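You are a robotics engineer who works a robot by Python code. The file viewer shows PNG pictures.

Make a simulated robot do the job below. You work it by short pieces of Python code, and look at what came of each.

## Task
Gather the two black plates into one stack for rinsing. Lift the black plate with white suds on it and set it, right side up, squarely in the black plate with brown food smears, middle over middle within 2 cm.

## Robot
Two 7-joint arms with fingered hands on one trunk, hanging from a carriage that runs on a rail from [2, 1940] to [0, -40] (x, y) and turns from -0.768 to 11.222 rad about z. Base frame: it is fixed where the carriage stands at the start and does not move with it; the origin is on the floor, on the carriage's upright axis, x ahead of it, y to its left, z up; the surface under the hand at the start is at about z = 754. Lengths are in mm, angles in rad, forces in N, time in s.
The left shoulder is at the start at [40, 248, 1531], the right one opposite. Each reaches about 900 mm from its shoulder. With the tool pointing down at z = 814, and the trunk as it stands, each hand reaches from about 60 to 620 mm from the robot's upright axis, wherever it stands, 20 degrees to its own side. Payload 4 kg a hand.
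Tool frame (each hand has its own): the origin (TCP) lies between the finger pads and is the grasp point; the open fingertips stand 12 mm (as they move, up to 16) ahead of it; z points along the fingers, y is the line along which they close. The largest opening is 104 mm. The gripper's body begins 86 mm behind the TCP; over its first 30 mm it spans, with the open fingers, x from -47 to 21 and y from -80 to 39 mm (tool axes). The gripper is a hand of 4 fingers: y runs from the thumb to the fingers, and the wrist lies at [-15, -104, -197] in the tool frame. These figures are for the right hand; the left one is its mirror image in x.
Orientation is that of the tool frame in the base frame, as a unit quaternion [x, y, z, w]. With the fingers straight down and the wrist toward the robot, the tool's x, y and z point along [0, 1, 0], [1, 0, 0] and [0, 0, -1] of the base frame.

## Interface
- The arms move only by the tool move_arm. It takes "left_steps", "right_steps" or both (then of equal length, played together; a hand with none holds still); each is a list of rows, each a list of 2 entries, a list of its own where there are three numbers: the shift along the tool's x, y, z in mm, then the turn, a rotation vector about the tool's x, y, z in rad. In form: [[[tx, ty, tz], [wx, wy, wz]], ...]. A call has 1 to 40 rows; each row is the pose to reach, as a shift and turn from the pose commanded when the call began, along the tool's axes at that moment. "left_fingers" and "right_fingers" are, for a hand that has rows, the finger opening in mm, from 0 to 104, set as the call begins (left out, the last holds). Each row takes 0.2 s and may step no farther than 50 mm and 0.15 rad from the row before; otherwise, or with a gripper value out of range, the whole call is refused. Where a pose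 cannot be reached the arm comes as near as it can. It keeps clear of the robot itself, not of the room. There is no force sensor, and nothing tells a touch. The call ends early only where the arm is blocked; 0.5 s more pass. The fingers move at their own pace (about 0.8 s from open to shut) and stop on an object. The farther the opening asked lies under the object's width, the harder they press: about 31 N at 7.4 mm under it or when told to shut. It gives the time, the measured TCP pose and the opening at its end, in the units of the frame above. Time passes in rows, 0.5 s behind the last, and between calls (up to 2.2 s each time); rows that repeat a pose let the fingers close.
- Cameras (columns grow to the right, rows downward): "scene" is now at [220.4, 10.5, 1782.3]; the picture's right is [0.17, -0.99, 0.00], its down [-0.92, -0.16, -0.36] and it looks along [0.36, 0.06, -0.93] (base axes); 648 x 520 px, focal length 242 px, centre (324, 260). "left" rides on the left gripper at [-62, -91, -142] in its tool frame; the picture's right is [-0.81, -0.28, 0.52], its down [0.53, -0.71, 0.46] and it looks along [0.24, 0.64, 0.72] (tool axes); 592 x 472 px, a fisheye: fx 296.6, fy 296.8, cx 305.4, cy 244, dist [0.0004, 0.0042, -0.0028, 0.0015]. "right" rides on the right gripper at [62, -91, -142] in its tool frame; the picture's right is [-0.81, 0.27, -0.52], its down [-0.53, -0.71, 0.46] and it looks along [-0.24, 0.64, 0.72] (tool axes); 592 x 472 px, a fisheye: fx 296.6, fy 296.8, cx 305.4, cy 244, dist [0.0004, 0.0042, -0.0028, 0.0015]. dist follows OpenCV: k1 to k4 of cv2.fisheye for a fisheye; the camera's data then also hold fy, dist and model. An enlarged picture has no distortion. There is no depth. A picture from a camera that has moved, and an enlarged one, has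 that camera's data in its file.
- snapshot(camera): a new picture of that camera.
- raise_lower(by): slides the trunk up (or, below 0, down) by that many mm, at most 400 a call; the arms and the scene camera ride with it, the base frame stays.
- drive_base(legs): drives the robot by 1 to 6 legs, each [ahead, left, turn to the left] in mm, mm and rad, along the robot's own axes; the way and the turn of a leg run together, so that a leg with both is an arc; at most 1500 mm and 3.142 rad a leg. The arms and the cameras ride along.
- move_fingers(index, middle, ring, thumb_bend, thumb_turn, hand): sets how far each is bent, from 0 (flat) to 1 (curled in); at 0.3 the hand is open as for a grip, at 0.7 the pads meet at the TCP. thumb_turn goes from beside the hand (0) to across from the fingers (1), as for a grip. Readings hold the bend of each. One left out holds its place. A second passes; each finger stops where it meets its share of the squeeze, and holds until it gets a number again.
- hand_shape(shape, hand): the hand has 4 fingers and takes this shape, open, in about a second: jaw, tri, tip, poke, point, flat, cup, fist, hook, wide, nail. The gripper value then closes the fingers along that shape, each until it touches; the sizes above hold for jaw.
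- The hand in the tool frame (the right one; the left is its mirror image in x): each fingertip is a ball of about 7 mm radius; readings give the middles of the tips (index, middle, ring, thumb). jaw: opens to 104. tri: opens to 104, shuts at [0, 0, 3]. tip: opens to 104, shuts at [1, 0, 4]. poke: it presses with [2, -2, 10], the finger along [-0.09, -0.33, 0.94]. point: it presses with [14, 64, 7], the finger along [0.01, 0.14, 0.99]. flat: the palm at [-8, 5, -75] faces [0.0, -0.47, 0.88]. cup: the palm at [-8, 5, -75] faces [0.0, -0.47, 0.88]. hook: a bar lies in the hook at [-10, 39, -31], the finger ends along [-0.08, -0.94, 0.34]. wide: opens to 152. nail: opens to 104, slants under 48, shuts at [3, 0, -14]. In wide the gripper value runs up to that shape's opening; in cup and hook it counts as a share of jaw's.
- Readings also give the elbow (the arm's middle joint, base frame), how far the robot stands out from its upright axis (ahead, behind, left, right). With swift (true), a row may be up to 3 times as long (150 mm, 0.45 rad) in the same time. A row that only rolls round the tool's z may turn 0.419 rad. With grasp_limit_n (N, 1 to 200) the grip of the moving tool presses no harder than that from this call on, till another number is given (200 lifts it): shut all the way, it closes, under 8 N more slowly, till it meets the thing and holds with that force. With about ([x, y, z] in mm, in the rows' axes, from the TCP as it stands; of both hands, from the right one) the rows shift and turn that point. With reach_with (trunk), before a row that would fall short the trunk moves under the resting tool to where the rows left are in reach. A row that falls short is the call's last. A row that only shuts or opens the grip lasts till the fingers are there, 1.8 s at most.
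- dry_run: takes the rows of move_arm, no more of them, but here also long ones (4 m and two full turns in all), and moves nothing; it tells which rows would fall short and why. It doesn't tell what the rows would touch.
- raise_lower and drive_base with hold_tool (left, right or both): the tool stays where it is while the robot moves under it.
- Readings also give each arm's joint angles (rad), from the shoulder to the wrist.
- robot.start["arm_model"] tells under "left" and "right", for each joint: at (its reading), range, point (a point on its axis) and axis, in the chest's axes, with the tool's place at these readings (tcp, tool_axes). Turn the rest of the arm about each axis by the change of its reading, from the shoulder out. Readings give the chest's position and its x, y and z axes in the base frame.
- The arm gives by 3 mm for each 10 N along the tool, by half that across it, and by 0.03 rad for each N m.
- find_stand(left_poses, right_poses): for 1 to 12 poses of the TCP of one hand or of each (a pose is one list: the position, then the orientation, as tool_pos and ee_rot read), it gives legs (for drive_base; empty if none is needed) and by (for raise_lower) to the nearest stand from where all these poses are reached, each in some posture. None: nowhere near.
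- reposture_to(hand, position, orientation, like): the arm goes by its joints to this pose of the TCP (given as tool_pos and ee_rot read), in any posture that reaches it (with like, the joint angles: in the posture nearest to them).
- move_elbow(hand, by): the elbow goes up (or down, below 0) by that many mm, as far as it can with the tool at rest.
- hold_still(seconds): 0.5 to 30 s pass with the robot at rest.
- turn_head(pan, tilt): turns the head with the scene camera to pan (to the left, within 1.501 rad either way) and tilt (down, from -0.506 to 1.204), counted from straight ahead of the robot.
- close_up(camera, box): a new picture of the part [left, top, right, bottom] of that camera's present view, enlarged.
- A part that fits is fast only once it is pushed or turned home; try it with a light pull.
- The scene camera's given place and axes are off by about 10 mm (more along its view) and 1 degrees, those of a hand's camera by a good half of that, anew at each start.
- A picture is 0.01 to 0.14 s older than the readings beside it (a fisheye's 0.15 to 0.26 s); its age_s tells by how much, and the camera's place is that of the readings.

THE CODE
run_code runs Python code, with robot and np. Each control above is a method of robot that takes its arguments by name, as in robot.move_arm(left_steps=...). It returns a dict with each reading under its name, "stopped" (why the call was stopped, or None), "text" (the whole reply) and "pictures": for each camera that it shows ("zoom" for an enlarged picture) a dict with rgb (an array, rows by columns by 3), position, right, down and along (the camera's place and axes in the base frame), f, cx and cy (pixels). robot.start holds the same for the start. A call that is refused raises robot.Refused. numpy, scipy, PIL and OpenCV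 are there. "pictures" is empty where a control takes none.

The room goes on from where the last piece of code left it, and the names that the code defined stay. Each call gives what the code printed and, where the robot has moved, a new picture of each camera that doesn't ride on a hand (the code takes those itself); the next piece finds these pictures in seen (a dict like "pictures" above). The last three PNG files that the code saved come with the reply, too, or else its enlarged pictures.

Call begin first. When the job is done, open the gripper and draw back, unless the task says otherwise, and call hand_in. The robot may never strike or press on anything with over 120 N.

Request:
begin()

```text
The code runs in /workdir/runs/start0.
clock: 0.0
left_tool_pos: [443.2, 118.0, 967.1]
left_ee_rot: [0.707, 0.707, 0.0, 0.0]
left_gripper_width: 103.4
left_shape: jaw
left_bend: [0.3, 0.3, 0.3, 0.3, 0.97]
left_fingertips: [[-6.7, 57.6, 3.3], [10.7, 59.3, 4.2], [27.5, 60.1, 0.3], [0.1, -58.9, 1.9]]
left_joint angles: [-0.099, 0.222, -0.508, 1.721, -0.229, -0.981, 0.649]
left_elbow: [37.8, 306.9, 1209.6]
right_tool_pos: [500.2, -389.1, 950.5]
right_ee_rot: [0.707, 0.707, 0.0, 0.0]
right_gripper_width: 103.5
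right_shape: jaw
right_bend: [0.3, 0.3, 0.3, 0.3, 0.97]
right_fingertips: [[5.4, 57.7, 3.8], [-11.0, 59.3, 4.3], [-27.8, 58.6, 0.4], [0.0, -59.5, 2.5]]
right_joint angles: [-0.044, 0.553, -0.164, 1.461, 0.473, -0.705, 0.126]
right_elbow: [55.0, -418.4, 1252.0]
trunk travel left (down, up): [-653.0, 110.0]
robot x, y, heading: [-1.2, 0.4, -0.001]
stands out: [576.0, 94.0, 376.0, 486.0]
chest position: [0.3, 0.3, 1531.3]
chest axes: [[1.0, 0.0, 0.0], [0.0, 1.0, 0.0], [0.0, 0.0, 1.0]]
head pan, tilt: [0.173, 1.201]
at 0 s; pictures: scene
```

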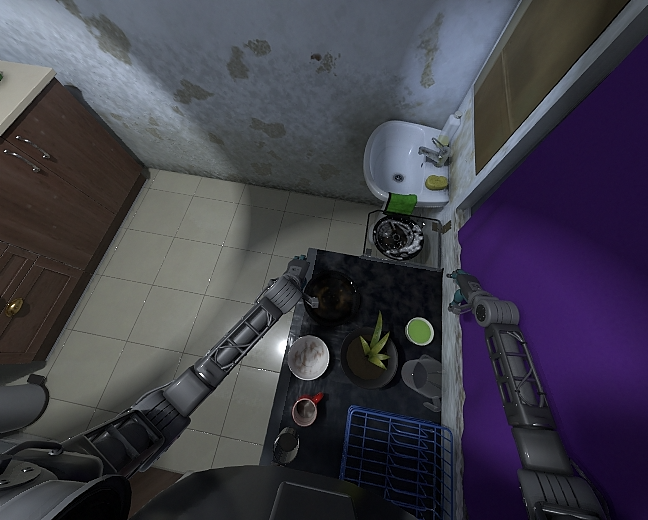

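```python
print(robot.start.keys())
for k,v in robot.start.items():
    if k not in ('pictures','text'): print(k, v)
p=robot.start['pictures']['scene']
print({k:v for k,v in p.items() if k!='rgb'})
from PIL import Image
z=robot.close_up(camera='scene', box=[280,180,470,340])
Image.fromarray(z['pictures']['zoom']['rgb']).save('z1.png')
print({k:v for k,v in z['pictures']['zoom'].items() if k!='rgb'})
l=robot.snapshot(camera='left'); r=robot.snapshot(camera='right')
Image.fromarray(l['pictures']['left']['rgb']).save('l.png')
Image.fromarray(r['pictures']['right']['rgb']).save('r.png')
print({k:v for k,v in l['pictures']['left'].items() if k!='rgb'})
```

```text
dict_keys(['stopped', 'text', 'clock', 'left_tool_pos', 'left_ee_rot', 'left_gripper_width', 'left_shape', 'left_bend', 'left_fingertips', 'left_joint angles', 'left_elbow', 'right_tool_pos', 'right_ee_rot', 'right_gripper_width', 'right_shape', 'right_bend', 'right_fingertips', 'right_joint angles', 'right_elbow', 'trunk travel left (down, up)', 'robot x, y, heading', 'stands out', 'chest position', 'chest axes', 'head pan, tilt', 'pictures', 'arm_model'])
stopped None
clock 0.0
left_tool_pos [443.2, 118.0, 967.1]
left_ee_rot [0.707, 0.707, 0.0, 0.0]
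left_gripper_width 103.4
left_shape jaw
left_bend [0.3, 0.3, 0.3, 0.3, 0.97]
left_fingertips [[-6.7, 57.6, 3.3], [10.7, 59.3, 4.2], [27.5, 60.1, 0.3], [0.1, -58.9, 1.9]]
left_joint angles [-0.099, 0.222, -0.508, 1.721, -0.229, -0.981, 0.649]
left_elbow [37.8, 306.9, 1209.6]
right_tool_pos [500.2, -389.1, 950.5]
right_ee_rot [0.707, 0.707, 0.0, 0.0]
right_gripper_width 103.5
right_shape jaw
right_bend [0.3, 0.3, 0.3, 0.3, 0.97]
right_fingertips [[5.4, 57.7, 3.8], [-11.0, 59.3, 4.3], [-27.8, 58.6, 0.4], [0.0, -59.5, 2.5]]
right_joint angles [-0.044, 0.553, -0.164, 1.461, 0.473, -0.705, 0.126]
right_elbow [55.0, -418.4, 1252.0]
trunk travel left (down, up) [-653.0, 110.0]
robot x, y, heading [-1.2, 0.4, -0.001]
stands out [576.0, 94.0, 376.0, 486.0]
chest position [0.3, 0.3, 1531.3]
chest axes [[1.0, 0.0, 0.0], [0.0, 1.0, 0.0], [0.0, 0.0, 1.0]]
head pan, tilt [0.173, 1.201]
arm_model {'left': {'at': [-0.09896, 0.22183, -0.50789, 1.7202, -0.22846, -0.98053, 0.64856], 'range': [[-1.15192, 2.96706], [-0.40143, 2.56563], [-2.56563, 2.56563], [0.03491, 2.51327], [-2.86234, 2.86234], [-2.00713, 2.00713], [-3.00197, 3.00197]], 'point': [[40.0, 176.5, 0.0], [40.0, 248.3, 0.0], [30.6, 269.7, -94.5], [35.2, 305.1, -320.9], [133.3, 253.2, -356.5], [339.8, 133.2, -367.5], [372.9, 133.2, -411.5]], 'axis': [[0.0, -1.0, 0.0], [0.9951, 0.0, -0.0988], [0.0964, -0.2201, 0.9707], [-0.5029, -0.8524, -0.1433], [-0.8637, 0.5018, 0.0462], [-0.4824, -0.7969, -0.3635], [-0.6018, 0.0, 0.7987]], 'slides': [False, False, False, False, False, False, False], 'tcp': [444.2, 118.2, -564.8], 'tool_axes': [[0.0, 1.0, 0.0], [1.0, 0.0, -0.0001], [-0.0001, 0.0, -1.0]]}, 'right': {'at': [-0.04416, 0.55362, -0.16476, 1.46102, 0.47333, -0.70441, 0.12601], 'range': [[-1.15192, 2.96706], [-0.40143, 2.56563], [-2.56563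, 2.56563], [0.03491, 2.51327], [-2.86234, 2.86234], [-2.00713, 2.00713], [-3.00197, 3.00197]], 'point': [[40.0, -176.5, 0.0], [40.0, -248.3, 0.0], [36.3, -299.5, -82.7], [58.0, -414.6, -279.7], [162.9, -422.0, -330.2], [395.1, -402.6, -383.3], [428.2, -402.7, -427.2]], 'axis': [[0.0, -1.0, 0.0], [-0.999, 0.0, 0.0442], [-0.0376, -0.5258, -0.8498], [0.1867, -0.8391, 0.5109], [0.9717, 0.0811, -0.2219], [0.1002, -0.9921, 0.0762], [0.6019, -0.0005, -0.7986]], 'slides': [False, False, False, False, False, False, False], 'tcp': [499.6, -387.8, -580.5], 'tool_axes': [[0.0002, 1.0, -0.0005], [1.0, -0.0002, 0.0001], [0.0001, -0.0005, -1.0]]}}
{'position': array([ 220.4,   10.5, 1782.3]), 'right': array([ 0.1719, -0.9851,  0.    ]), 'down': array([-0.9182, -0.1602, -0.3624]), 'along': array([ 0.357 ,  0.0623, -0.932 ]), 'f': 241.5, 'cx': 324.0, 'cy': 260.0, 'age_s': 0.021}
{'position': array([ 220.4,   10.5, 1782.3]), 'right': array([ 0.1719, -0.9851,  0.    ]), 'down': array([-0.9182, -0.1602, -0.3624]), 'along': array([ 0.357 ,  0.0623, -0.932 ]), 'f': 785.0, 'cx': 158.2, 'cy': 260.0, 'age_s': 0.021}
{'position': array([ 353.9,   55.4, 1108.7]), 'right': array([-0.2746, -0.8105, -0.5174]), 'down': array([-0.7147,  0.532 , -0.454 ]), 'along': array([ 0.6433,  0.2451, -0.7253]), 'f': 296.6, 'cx': 305.4, 'cy': 244.0, 'fy': 296.8, 'dist': array([ 0.0004,  0.0042, -0.0028,  0.0015]), 'model': 'fisheye', 'age_s': 0.23}
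at 0 s; pictures: z1.png, l.png, r.png
```

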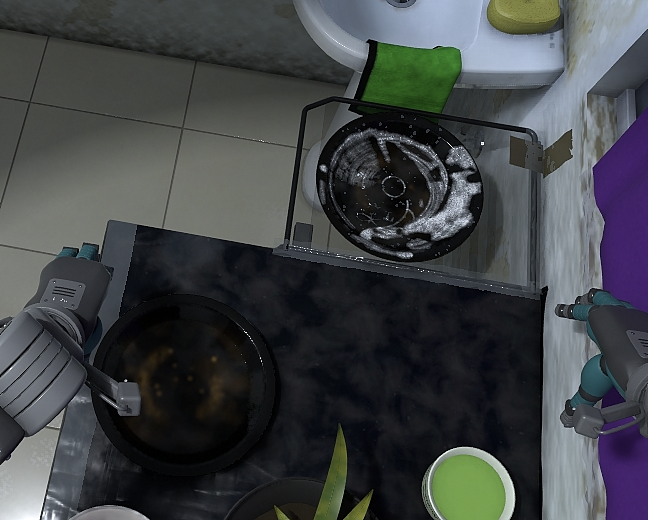

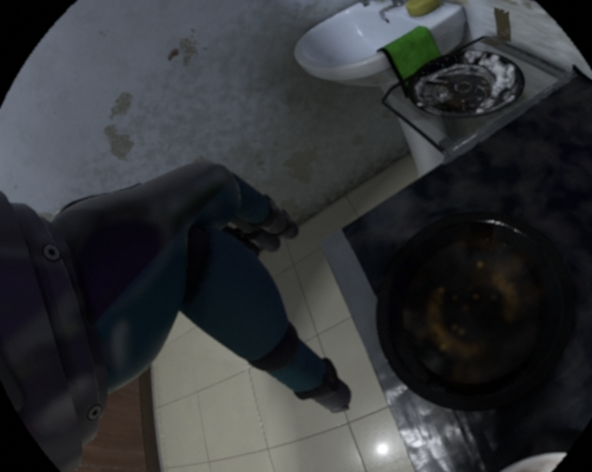

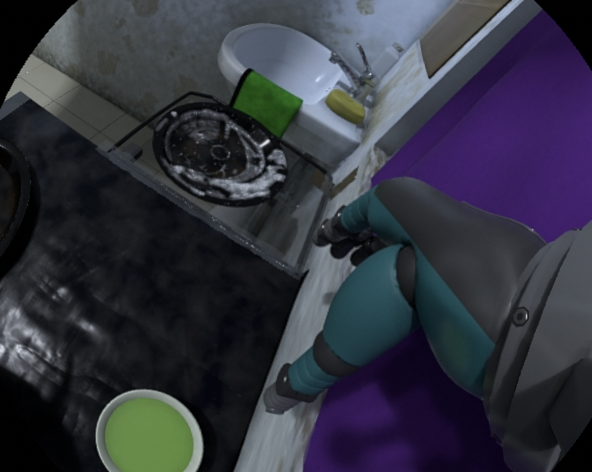

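```python
import cv2
from scipy.spatial.transform import Rotation as Rot
def save(p,name): Image.fromarray(p['rgb']).save(name)
def ray(p,u,v):
    if p.get('model')=='fisheye':
        K=np.array([[p['f'],0,p['cx']],[0,p['fy'],p['cy']],[0,0,1.]])
        xy=cv2.fisheye.undistortPoints(np.array([[[u,v]]],float),K,np.array(p['dist'],float))[0,0]
        x,y=xy
    else:
        x=(u-p['cx'])/p['f']; y=(v-p['cy'])/p.get('fy',p['f'])
    d=x*np.array(p['right'])+y*np.array(p['down'])+np.array(p['along'])
    return d/np.linalg.norm(d)
def atz(p,u,v,z):
    d=ray(p,u,v); o=np.array(p['position']); return o+d*(z-o[2])/d[2]
def proj(p,X):
    X=np.atleast_2d(X)-np.array(p['position'])
    c=np.stack([X@p['right'],X@p['down'],X@p['along']],1)
    if p.get('model')=='fisheye':
        r=np.hypot(c[:,0],c[:,1]); th=np.arctan2(r,c[:,2]); k=p['dist']
        td=th*(1+k[0]*th**2+k[1]*th**4+k[2]*th**6+k[3]*th**8)
        return np.stack([p['cx']+p['f']*td*c[:,0]/r,p['cy']+p['fy']*td*c[:,1]/r],1)
    return np.stack([p['cx']+p['f']*c[:,0]/c[:,2],p['cy']+p.get('fy',p['f'])*c[:,1]/c[:,2]],1)
def tri(obs):
    A=np.zeros((3,3));b=np.zeros(3)
    for p,u,v in obs:
        d=ray(p,u,v);M=np.eye(3)-np.outer(d,d);A+=M;b+=M@np.array(p['position'])
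    X=np.linalg.solve(A,b)
    return X,[np.linalg.norm(np.cross(X-np.array(p['position']),ray(p,u,v))) for p,u,v in obs]
zs=robot.close_up(camera='scene', box=[350,185,458,275])['pictures']['zoom']
zl=robot.close_up(camera='left', box=[370,20,590,180])['pictures']['zoom']
zr=robot.close_up(camera='right', box=[90,60,350,280])['pictures']['zoom']
save(zs,'a.png');save(zl,'b.png');save(zr,'c.png')
for q in (zs,zl,zr): print({k:v for k,v in q.items() if k!='rgb'}, q['rgb'].shape)
```

```text
{'position': array([ 220.4,   10.5, 1782.3]), 'right': array([ 0.1719, -0.9851,  0.    ]), 'down': array([-0.9182, -0.1602, -0.3624]), 'along': array([ 0.357 ,  0.0623, -0.932 ]), 'f': 1395.5, 'cx': -138.2, 'cy': 433.3, 'age_s': 0.021} (520, 648, 3)
{'position': array([ 353.9,   55.4, 1108.7]), 'right': array([-0.2746, -0.8105, -0.5174]), 'down': array([-0.7147,  0.532 , -0.454 ]), 'along': array([ 0.6433,  0.2451, -0.7253]), 'f': 308.0, 'cx': -68.7, 'cy': 660.3, 'age_s': 0.23} (592, 592, 3)
{'position': array([ 408.5, -324.4, 1092.9]), 'right': array([ 0.2743, -0.8103,  0.5178]), 'down': array([-0.7137, -0.5325, -0.4552]), 'along': array([ 0.6445, -0.2447, -0.7243]), 'f': 476.1, 'cx': 508.6, 'cy': 477.5, 'age_s': 0.191} (592, 592, 3)
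at 0 s; pictures: a.png, b.png, c.png
```

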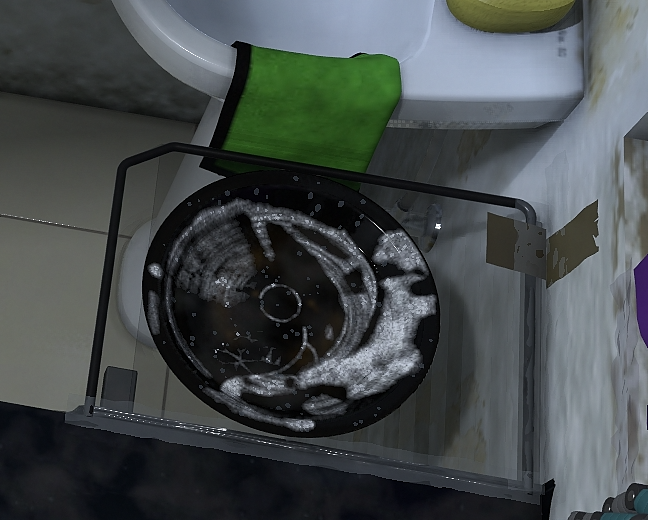

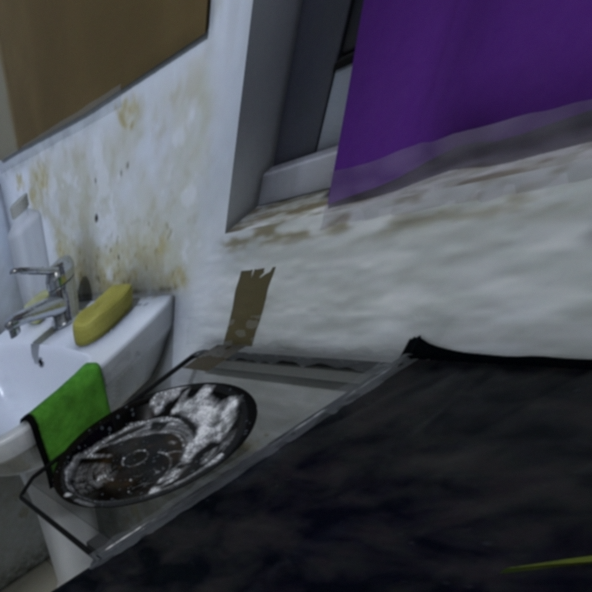

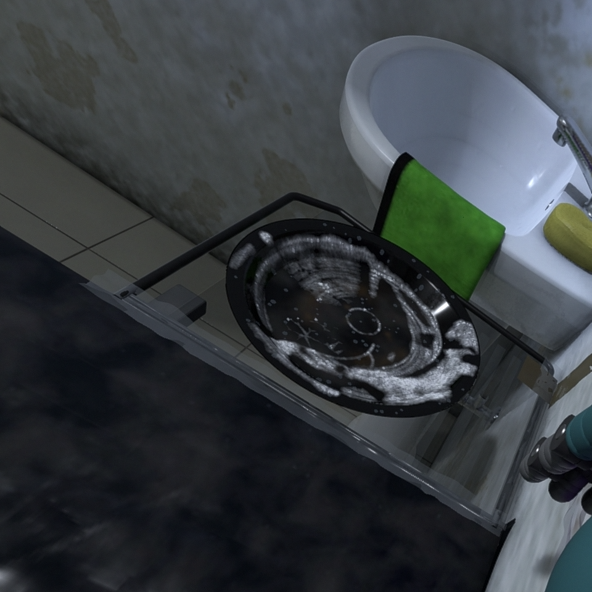

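```python
np.set_printoptions(precision=1,suppress=True)
print('ring',tri([(zs,281,303),(zr,364,321),(zl,135,458)]))
print('ring',tri([(zr,364,321),(zl,135,458)]))
print('rimdot',tri([(zs,155,271),(zr,266,238)]))
print('frame corner1',tri([(zs,123,165),(zr,295,196),(zl,22,495)]))
print('frame corner2',tri([(zs,174,147),(zr,339,211)]))
print('frame near',tri([(zs,89,412),(zr,122,295),(zl,97,558)]))
print('frame far right',tri([(zs,527,204),(zr,549,366),(zl,193,355)]))
print('counter right corner',tri([(zs,554,481),(zr,514,520),(zl,418,338)]))
print('towel',tri([(zs,236,42),(zr,404,152),(zl,25,417)]))
zs2=robot.close_up(camera='scene', box=[280,240,400,340])['pictures']['zoom']
zl2=robot.close_up(camera='left', box=[340,180,591,431])['pictures']['zoom']
save(zs2,'a.png');save(zl2,'b.png')
z3=robot.close_up(camera='scene', box=[250,290,480,480])['pictures']['zoom'];save(z3,'c.png')
```

```text
ring (array([ 786.8, -241.5,  749.2]), [np.float64(2.0603546137704583), np.float64(3.1864290547054637), np.float64(1.8950788643304133)])
ring (array([ 783.7, -241.4,  750.8]), [np.float64(2.1877153306940915), np.float64(2.187715330693992)])
rimdot (array([ 793.1, -132.8,  757.9]), [np.float64(2.8789166444929997), np.float64(2.8789166444928753)])
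frame corner1 (array([ 898.9, -101.8,  741.5]), [np.float64(4.257272253327514), np.float64(5.036390215069724), np.float64(4.075323011727523)])
frame corner2 (array([ 929. , -139.5,  736.5]), [np.float64(3.7033062564507535), np.float64(3.7033062564507566)])
frame near (array([665.4, -99.3, 742.5]), [np.float64(3.6026505108146334), np.float64(4.760615482129025), np.float64(3.354908820364041)])
frame far right (array([ 924.2, -441.9,  741.5]), [np.float64(2.0132319125873943), np.float64(2.697718752066177), np.float64(2.4496840209197708)])
counter right corner (array([ 661.1, -454.4,  766.3]), [np.float64(1.368305263413548), np.float64(1.0271077114278402), np.float64(0.6940674823912578)])
towel (array([ 978. , -172. ,  818.9]), [np.float64(7.025612251114034), np.float64(7.05167448547209), np.float64(6.248371141499804)])
at 0 s; pictures: a.png, b.png, c.png
```

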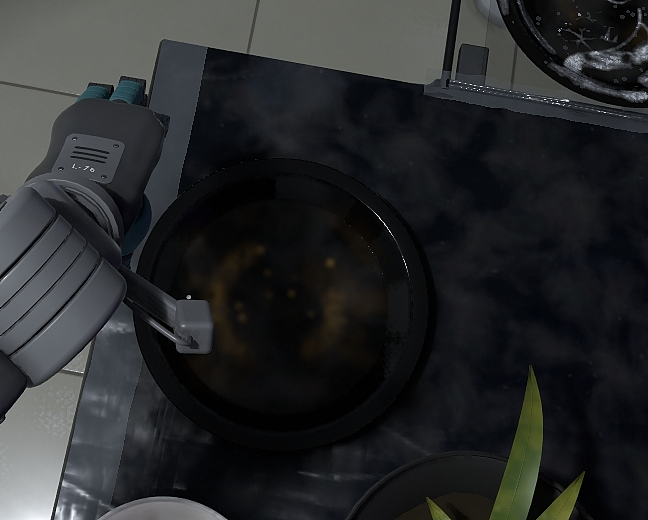

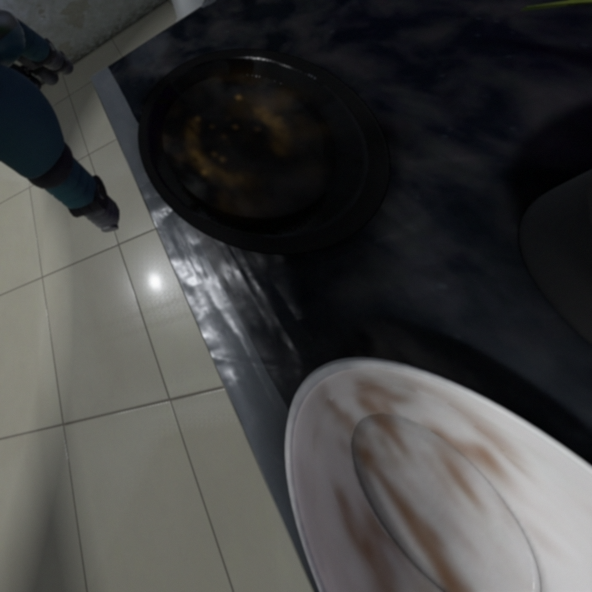

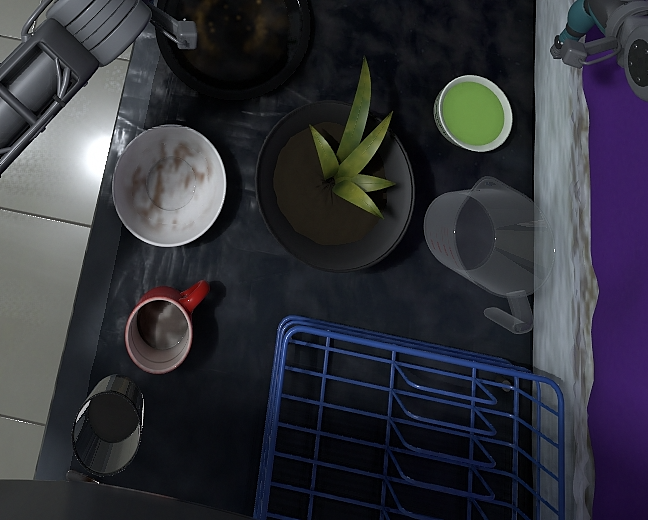

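```python
from scipy.optimize import least_squares
def fitc(obs,x0,tilt=False):
    def res(x):
        r=[]
        for p,pts in obs:
            for u,v in pts:
                X=atz(p,u,v,x[2]); r.append(np.hypot(X[0]-x[0],X[1]-x[1])-x[3])
        return r
    s=least_squares(res,x0); return s.x,np.array(s.fun)
def boost(p,g=0.5):
    return (255*(p['rgb']/255.)**g).astype(np.uint8)
def circ(c,r,n=72):
    a=np.linspace(0,2*np.pi,n,endpoint=False); return np.stack([c[0]+r*np.cos(a),c[1]+r*np.sin(a),np.full(n,c[2])],1)
def over(p,sets,name,g=0.5,sc=1.5):
    im=cv2.resize(boost(p,g),None,fx=sc,fy=sc,interpolation=cv2.INTER_CUBIC)
    cols=[(255,0,0),(0,255,0),(0,160,255),(255,255,0),(255,0,255)]
    for i,S in enumerate(sets):
        for u,v in proj(p,S):
            if abs(u)<5000 and abs(v)<5000: cv2.circle(im,(int(round((u+.5)*sc-.5)),int(round((v+.5)*sc-.5))),1,cols[i%5],-1)
    Image.fromarray(im).save(name)
s1=[(143,290),(160,222),(200,186),(280,170),(350,188),(400,225),(430,275),(440,320),(428,375),(385,420),(310,437),(240,425),(190,390),(155,345)]
s2=[(226,277),(240,241),(280,221),(330,221),(380,237),(430,270),(465,310),(481,358),(470,395),(440,413),(400,417),(340,403),(280,370),(240,325)]
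s3=[(52,480),(70,447),(120,410),(170,388),(215,383),(250,395),(257,415),(240,447),(190,482),(130,503),(80,505)]
xs,f=fitc([(zs,s1),(zr,s2),(zl,s3)],[786,-241,770,115]);print(xs,f)
d1=[(133,300),(150,228),(200,176),(280,158),(350,176),(405,225),(428,300),(410,372),(360,428),(280,450),(200,428),(150,372)]
d2=[(139,130),(160,80),(230,51),(300,62),(360,100),(390,160),(370,220),(290,253),(220,240),(160,190)]
xd,f=fitc([(zs2,d1),(zl2,d2)],[450,0,780,125]);print(xd,f)
over(zs2,[circ(xd,xd[3])],'a.png');over(zl2,[circ(xd,xd[3])],'b.png');over(zr,[circ(xs,xs[3])],'c.png')
print('counter corner',tri([(zs2,162,40),(zl2,96,78)]))
```

```text
[ 782.  -245.8  766.9  119.5] [ 1.3  6.   6.9  4.2  2.5  0.7 -1.9 -1.3 -0.2  0.3 -2.1  0.2 -1.   1.1
  2.5  1.3 -1.4 -3.2 -4.7 -6.7 -5.3 -2.   1.8  1.6  0.9  0.8  3.2  3.4
  1.9 -1.3 -2.2  5.2  3.1  1.4  0.4 -0.8 -5.  -7.  -4.5]
[444.3  14.  773.1 119.4] [ 3.3  6.7  7.4  2.8  1.1  0.2 -2.3 -4.3 -2.7 -1.5  1.9  2.4 -7.8 -3.4
 -2.5 -0.7  3.5  5.1  3.8 -0.1 -3.1 -9.7]
counter corner (array([687.9, 161. , 699. ]), [np.float64(6.531991924269334), np.float64(6.531991924269332)])
at 0 s; pictures: a.png, b.png, c.png
```

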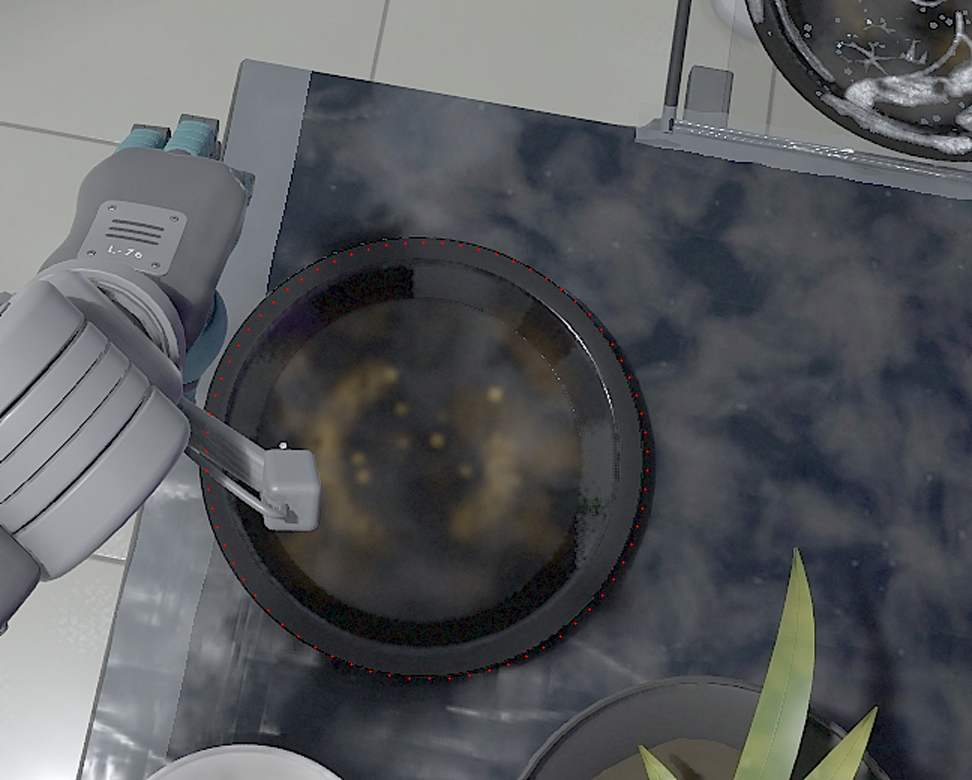

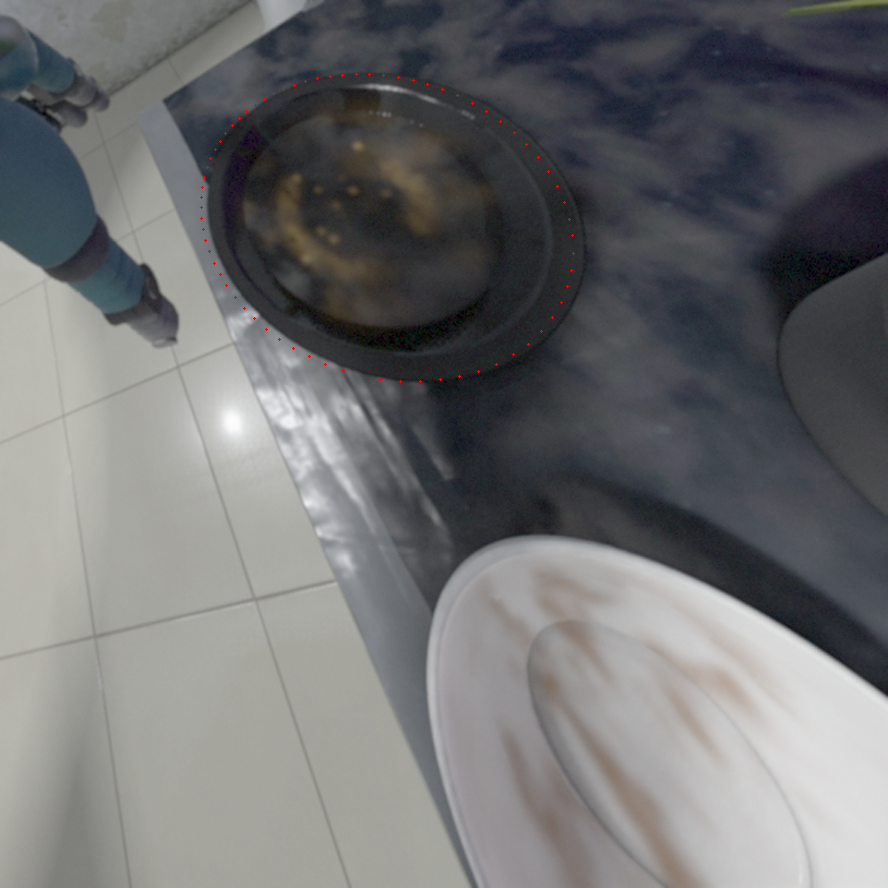

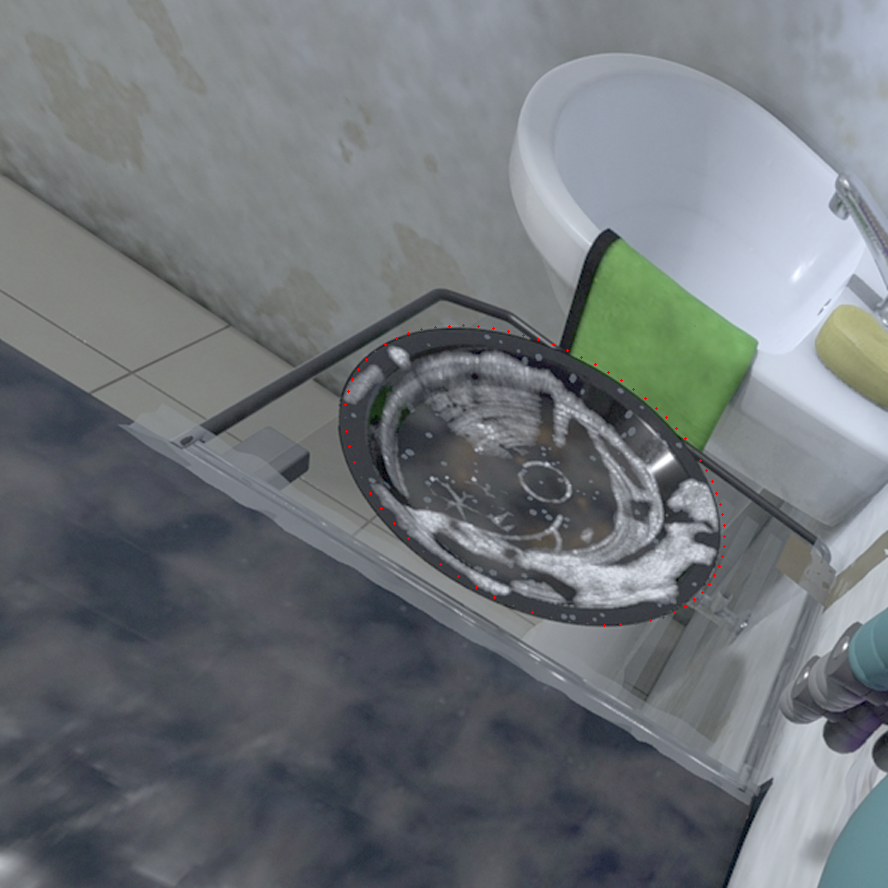

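```python
tab=[]
for b in [0.0,0.15,0.3,0.4,0.5,0.6,0.7,0.8,0.9,1.0]:
    r=robot.move_fingers(index=b,middle=b,ring=b,thumb_bend=0.15,hand='left')
    print('F',b,r['left_bend'],r['left_fingertips'],r['stopped'])
r=robot.move_fingers(index=0.2,middle=0.2,ring=0.2,hand='left')
for b in [0.0,0.3,0.4,0.5,0.6,0.7,0.8,0.9,1.0]:
    r=robot.move_fingers(thumb_bend=b,hand='left')
    print('T',b,r['left_bend'],r['left_fingertips'][3],r['stopped'])
r=robot.hand_shape(shape='jaw',hand='left'); print(r['text'])
```

```text
F 0.0 [0.19, 0.05, 0.01, 0.21, 1.0] [[-9.3, 73.6, -3.9], [10.6, 100.0, -14.3], [32.1, 96.8, -24.3], [1.3, -72.1, -3.8]] None
F 0.15 [0.15, 0.15, 0.15, 0.21, 0.98] [[-7.4, 79.4, -8.0], [9.9, 85.0, -3.0], [30.2, 80.3, -9.7], [1.8, -70.9, -2.8]] None
F 0.3 [0.3, 0.29, 0.3, 0.18, 0.97] [[-6.6, 59.0, 2.7], [11.0, 60.4, 3.7], [27.6, 60.3, -0.8], [1.8, -70.9, -2.8]] None
F 0.4 [0.31, 0.4, 0.4, 0.18, 0.97] [[-7.2, 57.3, 3.3], [11.6, 45.4, 4.1], [28.3, 46.9, 1.0], [1.8, -70.9, -2.8]] None
F 0.5 [0.34, 0.5, 0.49, 0.17, 0.97] [[-7.5, 52.7, 4.9], [11.3, 33.1, 4.3], [27.9, 33.8, 1.1], [1.8, -70.9, -2.8]] None
F 0.6 [0.59, 0.6, 0.59, 0.16, 0.97] [[-6.2, 21.3, 4.3], [11.4, 20.1, 4.0], [28.1, 20.7, 0.7], [1.8, -70.9, -2.8]] None
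F 0.7 [0.69, 0.7, 0.7, 0.15, 0.98] [[-5.5, 7.0, 5.0], [11.4, 7.4, 3.8], [28.1, 7.5, -0.1], [1.8, -70.9, -2.8]] None
F 0.8 [0.75, 0.8, 0.8, 0.15, 0.99] [[-5.7, -5.3, -3.4], [9.7, -10.2, -14.9], [24.6, -11.0, -19.3], [1.8, -70.9, -2.8]] None
F 0.9 [0.84, 0.9, 0.9, 0.17, 0.99] [[-5.1, -16.0, -23.3], [9.4, -13.9, -39.1], [24.1, -16.8, -43.5], [1.8, -70.9, -2.8]] None
F 1.0 [0.93, 1.0, 1.0, 0.17, 0.99] [[-3.9, -16.1, -44.2], [9.2, -6.9, -57.8], [24.9, -9.7, -62.1], [1.8, -70.9, -2.8]] None
T 0.0 [0.4, 0.36, 0.44, 0.02, 0.97] [1.3, -77.1, -7.4] None
T 0.3 [0.21, 0.2, 0.25, 0.26, 0.97] [0.1, -58.6, 2.3] None
T 0.4 [0.22, 0.2, 0.2, 0.33, 0.98] [-2.1, -47.3, 2.9] None
T 0.5 [0.22, 0.2, 0.2, 0.37, 0.97] [-3.8, -37.4, 4.2] None
T 0.6 [0.22, 0.2, 0.2, 0.61, 0.97] [-6.1, -22.2, 3.9] None
T 0.7 [0.22, 0.2, 0.2, 0.72, 0.98] [-5.9, -8.6, 4.2] None
T 0.8 [0.22, 0.2, 0.2, 0.94, 0.82] [-6.3, 8.3, -4.8] None
T 0.9 [0.22, 0.2, 0.2, 1.0, 0.8] [-6.7, 18.3, -9.3] None
T 1.0 [0.21, 0.2, 0.2, 1.0, 0.78] [-8.3, 27.2, -17.7] None
clock: 24.4
left_tool_pos: [443.2, 118.0, 967.1]
left_ee_rot: [0.707, 0.707, 0.0, 0.0]
left_gripper_width: 99.3
left_shape: jaw
left_bend: [0.3, 0.3, 0.3, 0.32, 0.97]
left_fingertips: [[-5.6, 58.6, 3.3], [10.9, 58.5, 4.1], [27.4, 59.3, 1.1], [1.4, -58.2, 2.3]]
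left_joint angles: [-0.099, 0.222, -0.508, 1.721, -0.229, -0.981, 0.649]
left_elbow: [37.8, 306.9, 1209.6]
right_tool_pos: [500.2, -389.1, 950.5]
right_ee_rot: [0.707, 0.707, 0.0, 0.0]
right_gripper_width: 103.5
right_shape: jaw
right_bend: [0.3, 0.3, 0.3, 0.3, 0.97]
right_fingertips: [[5.4, 57.7, 3.8], [-11.0, 59.3, 4.3], [-27.8, 58.6, 0.4], [0.0, -59.5, 2.5]]
right_joint angles: [-0.044, 0.553, -0.164, 1.461, 0.473, -0.705, 0.126]
right_elbow: [55.0, -418.4, 1252.0]
trunk travel left (down, up): [-653.0, 110.0]
robot x, y, heading: [-1.2, 0.4, -0.001]
stands out: [576.0, 94.0, 376.0, 486.0]
chest position: [0.3, 0.3, 1531.3]
chest axes: [[1.0, 0.0, 0.0], [0.0, 1.0, 0.0], [0.0, 0.0, 1.0]]
head pan, tilt: [0.173, 1.201]
at 24 s; pictures: scene
```

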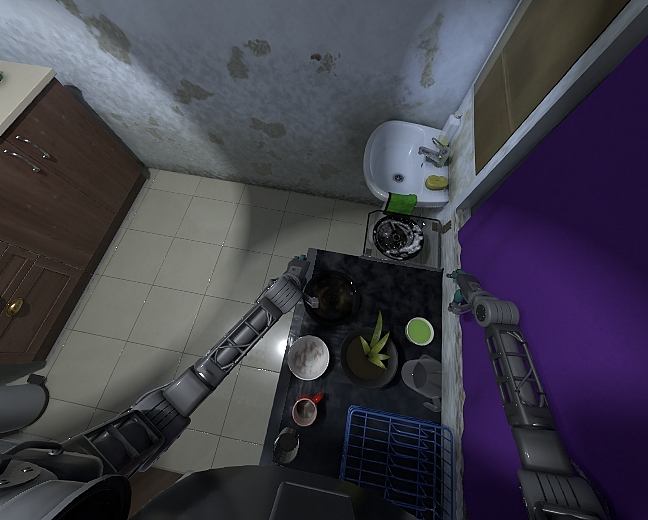

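```python
S={'r':r}
def upd(r):
    S['r']=r
    if r.get('stopped'): print('STOPPED:',r['stopped'])
    return r
def meas(h):
    r=S['r']; return np.array(r[h+'_tool_pos'],float),Rot.from_quat(r[h+'_ee_rot'])
CMD={h:meas(h) for h in ('left','right')}
def mkR(z,y):
    z=np.array(z,float);z/=np.linalg.norm(z);y=np.array(y,float);y-=z*(y@z);y/=np.linalg.norm(y)
    return Rot.from_matrix(np.stack([np.cross(y,z),y,z],1))
def rows_to(h,way,step=30,rstep=0.1,start=None):
    p0,R0=start or CMD[h]; rows=[]; pa,Ra=p0,R0
    for pb,Rb in way:
        pb=np.array(pb,float); Rb=Ra if Rb is None else Rb
        w=(Ra.inv()*Rb).as_rotvec()
        n=int(max(1,np.ceil(np.linalg.norm(pb-pa)/step),np.ceil(np.linalg.norm(w)/rstep)))
        for i in range(1,n+1):
            p=pa+(pb-pa)*i/n; R=Ra*Rot.from_rotvec(w*i/n)
            rows.append([R0.inv().apply(p-p0).tolist(),(R0.inv()*R).as_rotvec().tolist()])
        pa,Ra=pb,Rb
    return rows,(pa,Ra)
def dry(h,way,**k):
    rows,_=rows_to(h,way,**k); r=robot.dry_run(**{h+'_steps':rows}); print(r['text']); return r
def go(h,way,fingers=None,step=30,rstep=0.1,hold=0,quiet=False,**k):
    rows,end=rows_to(h,way,step,rstep); rows+= [rows[-1]]*hold
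    a={h+'_steps':rows}
    if fingers is not None: a[h+'_fingers']=fingers
    r=upd(robot.move_arm(**a,**k))
    p,R=meas(h); e=np.linalg.norm(p-end[0]); er=(R.inv()*end[1]).magnitude()
    CMD[h]=end
    if r.get('stopped') or e>8 or er>0.06:
        print('!!! off',r['text'][:700])
    if not quiet: print(h,'at',p,'err',p-end[0],'rot err %.3f'%er,'w',r[h+'_gripper_width'],'elbow',r[h+'_elbow'],'q',r[h+'_joint angles'],'chest',r['chest position'])
    return r
P=np.array([430,80,1230.]); v=P-np.array([220,10,1782.]); v/=np.linalg.norm(v)
z=np.array([0.7,-0.7,0]); z-=v*(z@v); z/=np.linalg.norm(z); Rv=mkR(z,np.cross(z,v))
print(Rv.as_matrix())
d=dry('left',[(P,Rv)])
print(d.keys())
```

```text
[[ 0.4  0.7  0.7]
 [ 0.1  0.7 -0.7]
 [-0.9  0.3  0.2]]
every row is in reach
left fingertips at the last pose, as now bent (base frame): [[470.0, 117.0, 1255.0], [477.0, 118.0, 1240.0], [481.0, 122.0, 1223.0], [394.0, 40.0, 1209.0]]
dict_keys(['stopped', 'text', 'every row is in reach', 'left fingertips at the last pose, as now bent (base frame)', 'pictures'])
at 24 s; pictures: scene
```

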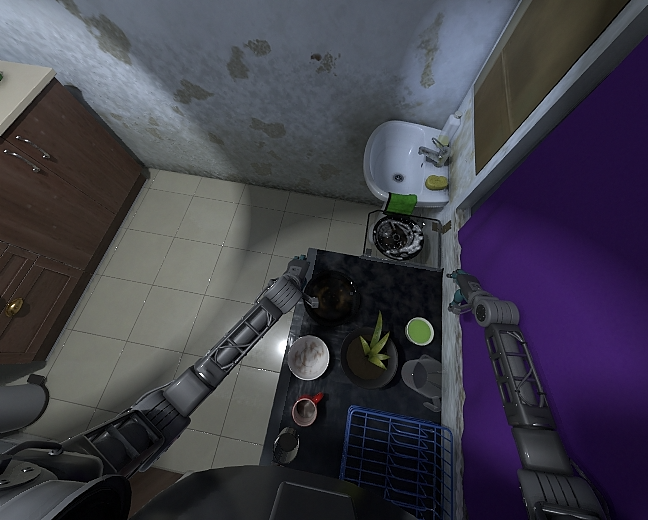

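```python
P=np.array([430,170,1260.]); v=P-np.array([220,10,1782.]); v/=np.linalg.norm(v)
z=np.array([0.7,-0.7,0]); z-=v*(z@v); z/=np.linalg.norm(z); Rv=mkR(z,np.cross(z,v))
go('left',[(P,Rv)],fingers=30)
def zoom_at(cam,X,half):
    p=robot.snapshot(camera=cam)['pictures'][cam]
    u,v=proj(p,X)[0]; H,W=p['rgb'].shape[:2]
    b=[int(max(0,u-half)),int(max(0,v-half)),int(min(W-1,u+half)),int(min(H-1,v+half))]
    return robot.close_up(camera=cam,box=b)['pictures']['zoom']
def handgrid(h,name,x=-6):
    p,R=meas(h)
    q=zoom_at('scene',p+R.apply([0,0,-55]),50)
    G=np.array([[x,y,z] for y in range(-80,81,20) for z in range(-140,21,20)],float)
    over(q,[p+R.apply(G),p+R.apply(np.array(S['r'][h+'_fingertips'])),p[None]],name,g=0.7,sc=1.6)
    return q
h1=handgrid('left','a.png'); print(S['r']['left_fingertips'])
go('left',[(P,Rv)],fingers=4,hold=3)
h2=handgrid('left','b.png'); print(S['r']['left_fingertips'])
```

```text
left at [ 429.8  171.2 1259.1] err [-0.2  1.2 -0.9] rot err 0.006 w 30.8 elbow [-104.4, 339.3, 1251.0] q [-0.567, 0.295, -0.141, 2.089, 0.298, 0.41, 1.082] chest [0.3, 0.4, 1531.3]
[[-6.0, 22.1, 3.8], [10.7, 22.1, 3.8], [28.6, 22.7, 0.0], [1.0, -22.5, 3.2]]
left at [ 429.6  170.9 1258.8] err [-0.4  0.9 -1.2] rot err 0.006 w 4.2 elbow [-104.4, 339.3, 1251.0] q [-0.569, 0.295, -0.143, 2.089, 0.298, 0.41, 1.082] chest [0.3, 0.3, 1531.3]
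[[-5.9, 9.0, 3.6], [11.4, 9.0, 3.8], [28.3, 9.8, -0.3], [-0.5, -8.4, 2.1]]
at 30 s; pictures: scene, a.png, b.png
```

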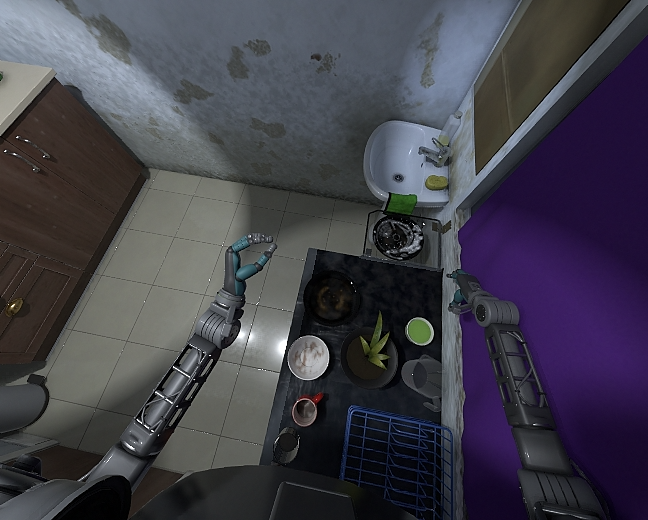

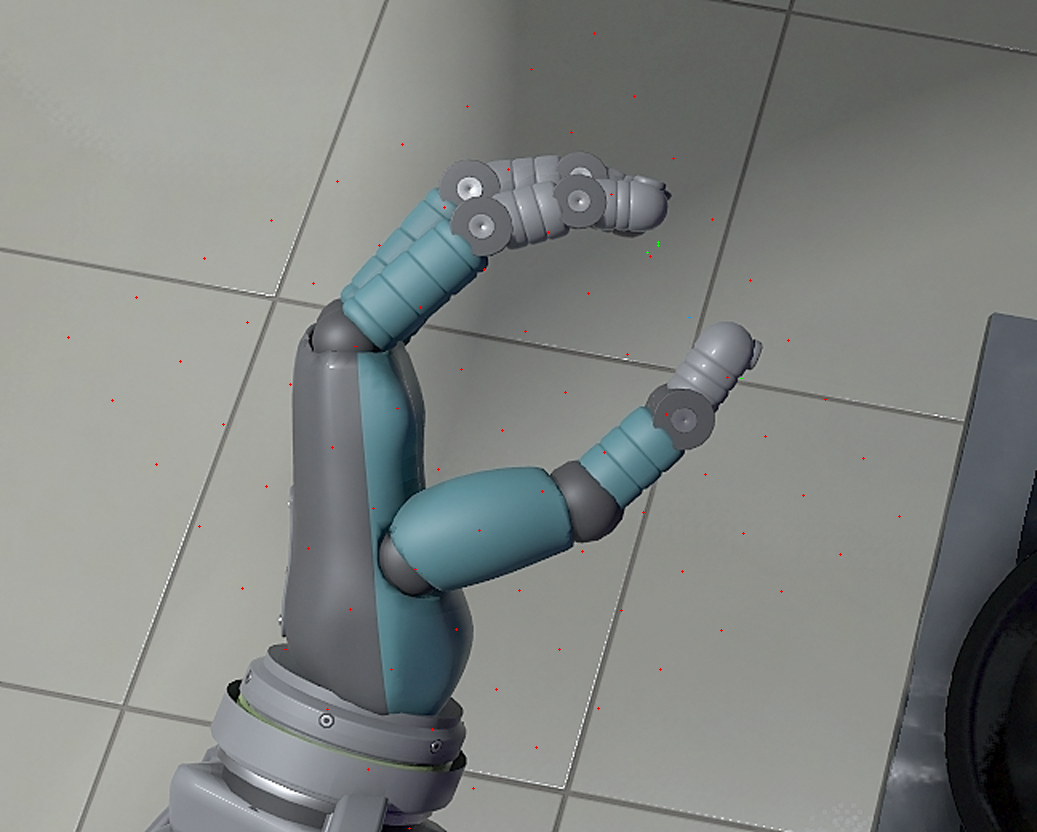

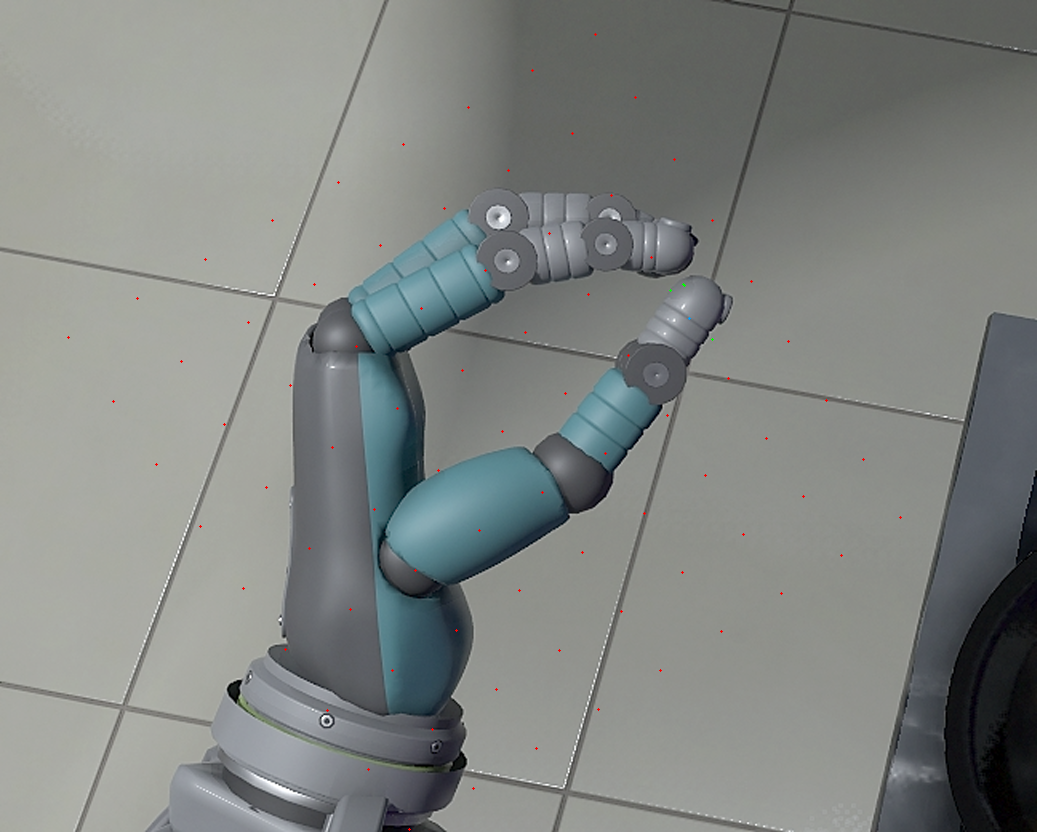

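```python
np.set_printoptions(precision=2,suppress=True)
VIEWS=[]
def snap(cam,name=None,g=0.6):
    r=robot.snapshot(camera=cam); p=r['pictures'][cam]
    p=dict(p); p['cam']=cam
    if cam!='scene': p['pose']=meas(cam)
    p['base']=list(S['r']['robot x, y, heading'])
    VIEWS.append(p)
    if name: Image.fromarray(cv2.resize(boost(p,g),None,fx=1.5,fy=1.5,interpolation=cv2.INTER_CUBIC)).save(name)
    return p
p0,R0=CMD['left']; W=p0+R0.apply([15,-104,-197]); print(W)
way=[]
for a in [0.5,1.0,1.5,1.9]:
    R=Rot.from_rotvec([0,0,-a])*R0; Wn=W+np.array([80,-60,0])*a/1.9
    way.append((Wn-R.apply([15,-104,-197]),R))
print([w[0] for w in way])
d=dry('left',way,step=45,rstep=0.14)
```

```text
[ 234.37  251.18 1189.37]
[array([ 388.19,   70.36, 1260.  ]), array([ 313.87,   11.12, 1260.  ]), array([ 230.39,    2.92, 1260.  ]), array([ 174.3 ,   32.29, 1260.  ])]
every row is in reach
left fingertips at the last pose, as now bent (base frame): [[174.0, 26.0, 1269.0], [177.0, 19.0, 1254.0], [183.0, 12.0, 1239.0], [170.0, 39.0, 1255.0]]
at 30 s; pictures: scene
```

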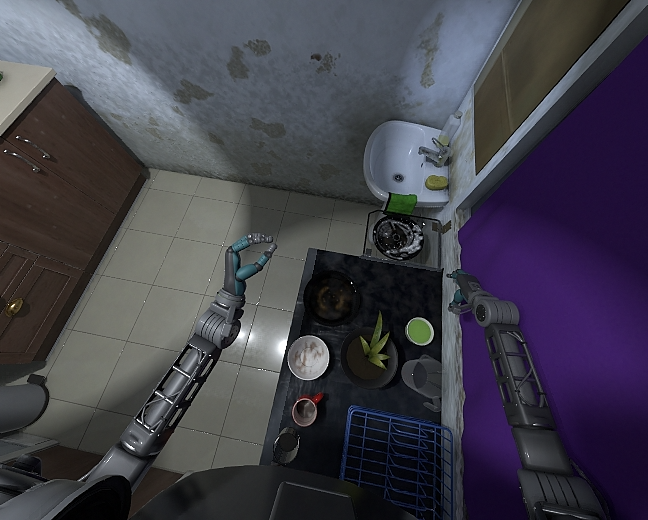

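```python
way=[]
for a in [0.5,1.0,1.5,1.9]:
    R=Rot.from_rotvec([0,0,-a])*R0; Wn=W+np.array([170,-20,0])*a/1.9
    way.append((Wn-R.apply([15,-104,-197]),R))
d=dry('left',way,step=45,rstep=0.14)
if 'every row is in reach' in d['text']:
    go('left',way,step=40,rstep=0.12)
    p=snap('left','a.png'); print(p['position'],p['along'],p['down'])
```

```text
every row is in reach
left fingertips at the last pose, as now bent (base frame): [[264.0, 66.0, 1269.0], [267.0, 59.0, 1254.0], [273.0, 52.0, 1239.0], [260.0, 79.0, 1255.0]]
left at [ 265.2   72.4 1258.6] err [ 0.9   0.11 -1.4 ] rot err 0.005 w 4.5 elbow [184.4, 462.6, 1332.2] q [0.592, 0.815, -1.274, 1.662, -0.281, 1.388, 2.332] chest [0.3, 0.2, 1530.9]
[ 350.3  229.2 1265.8] [-0.37 -0.92  0.11] [-0.62  0.16 -0.77]
at 35 s; pictures: scene, a.png
```

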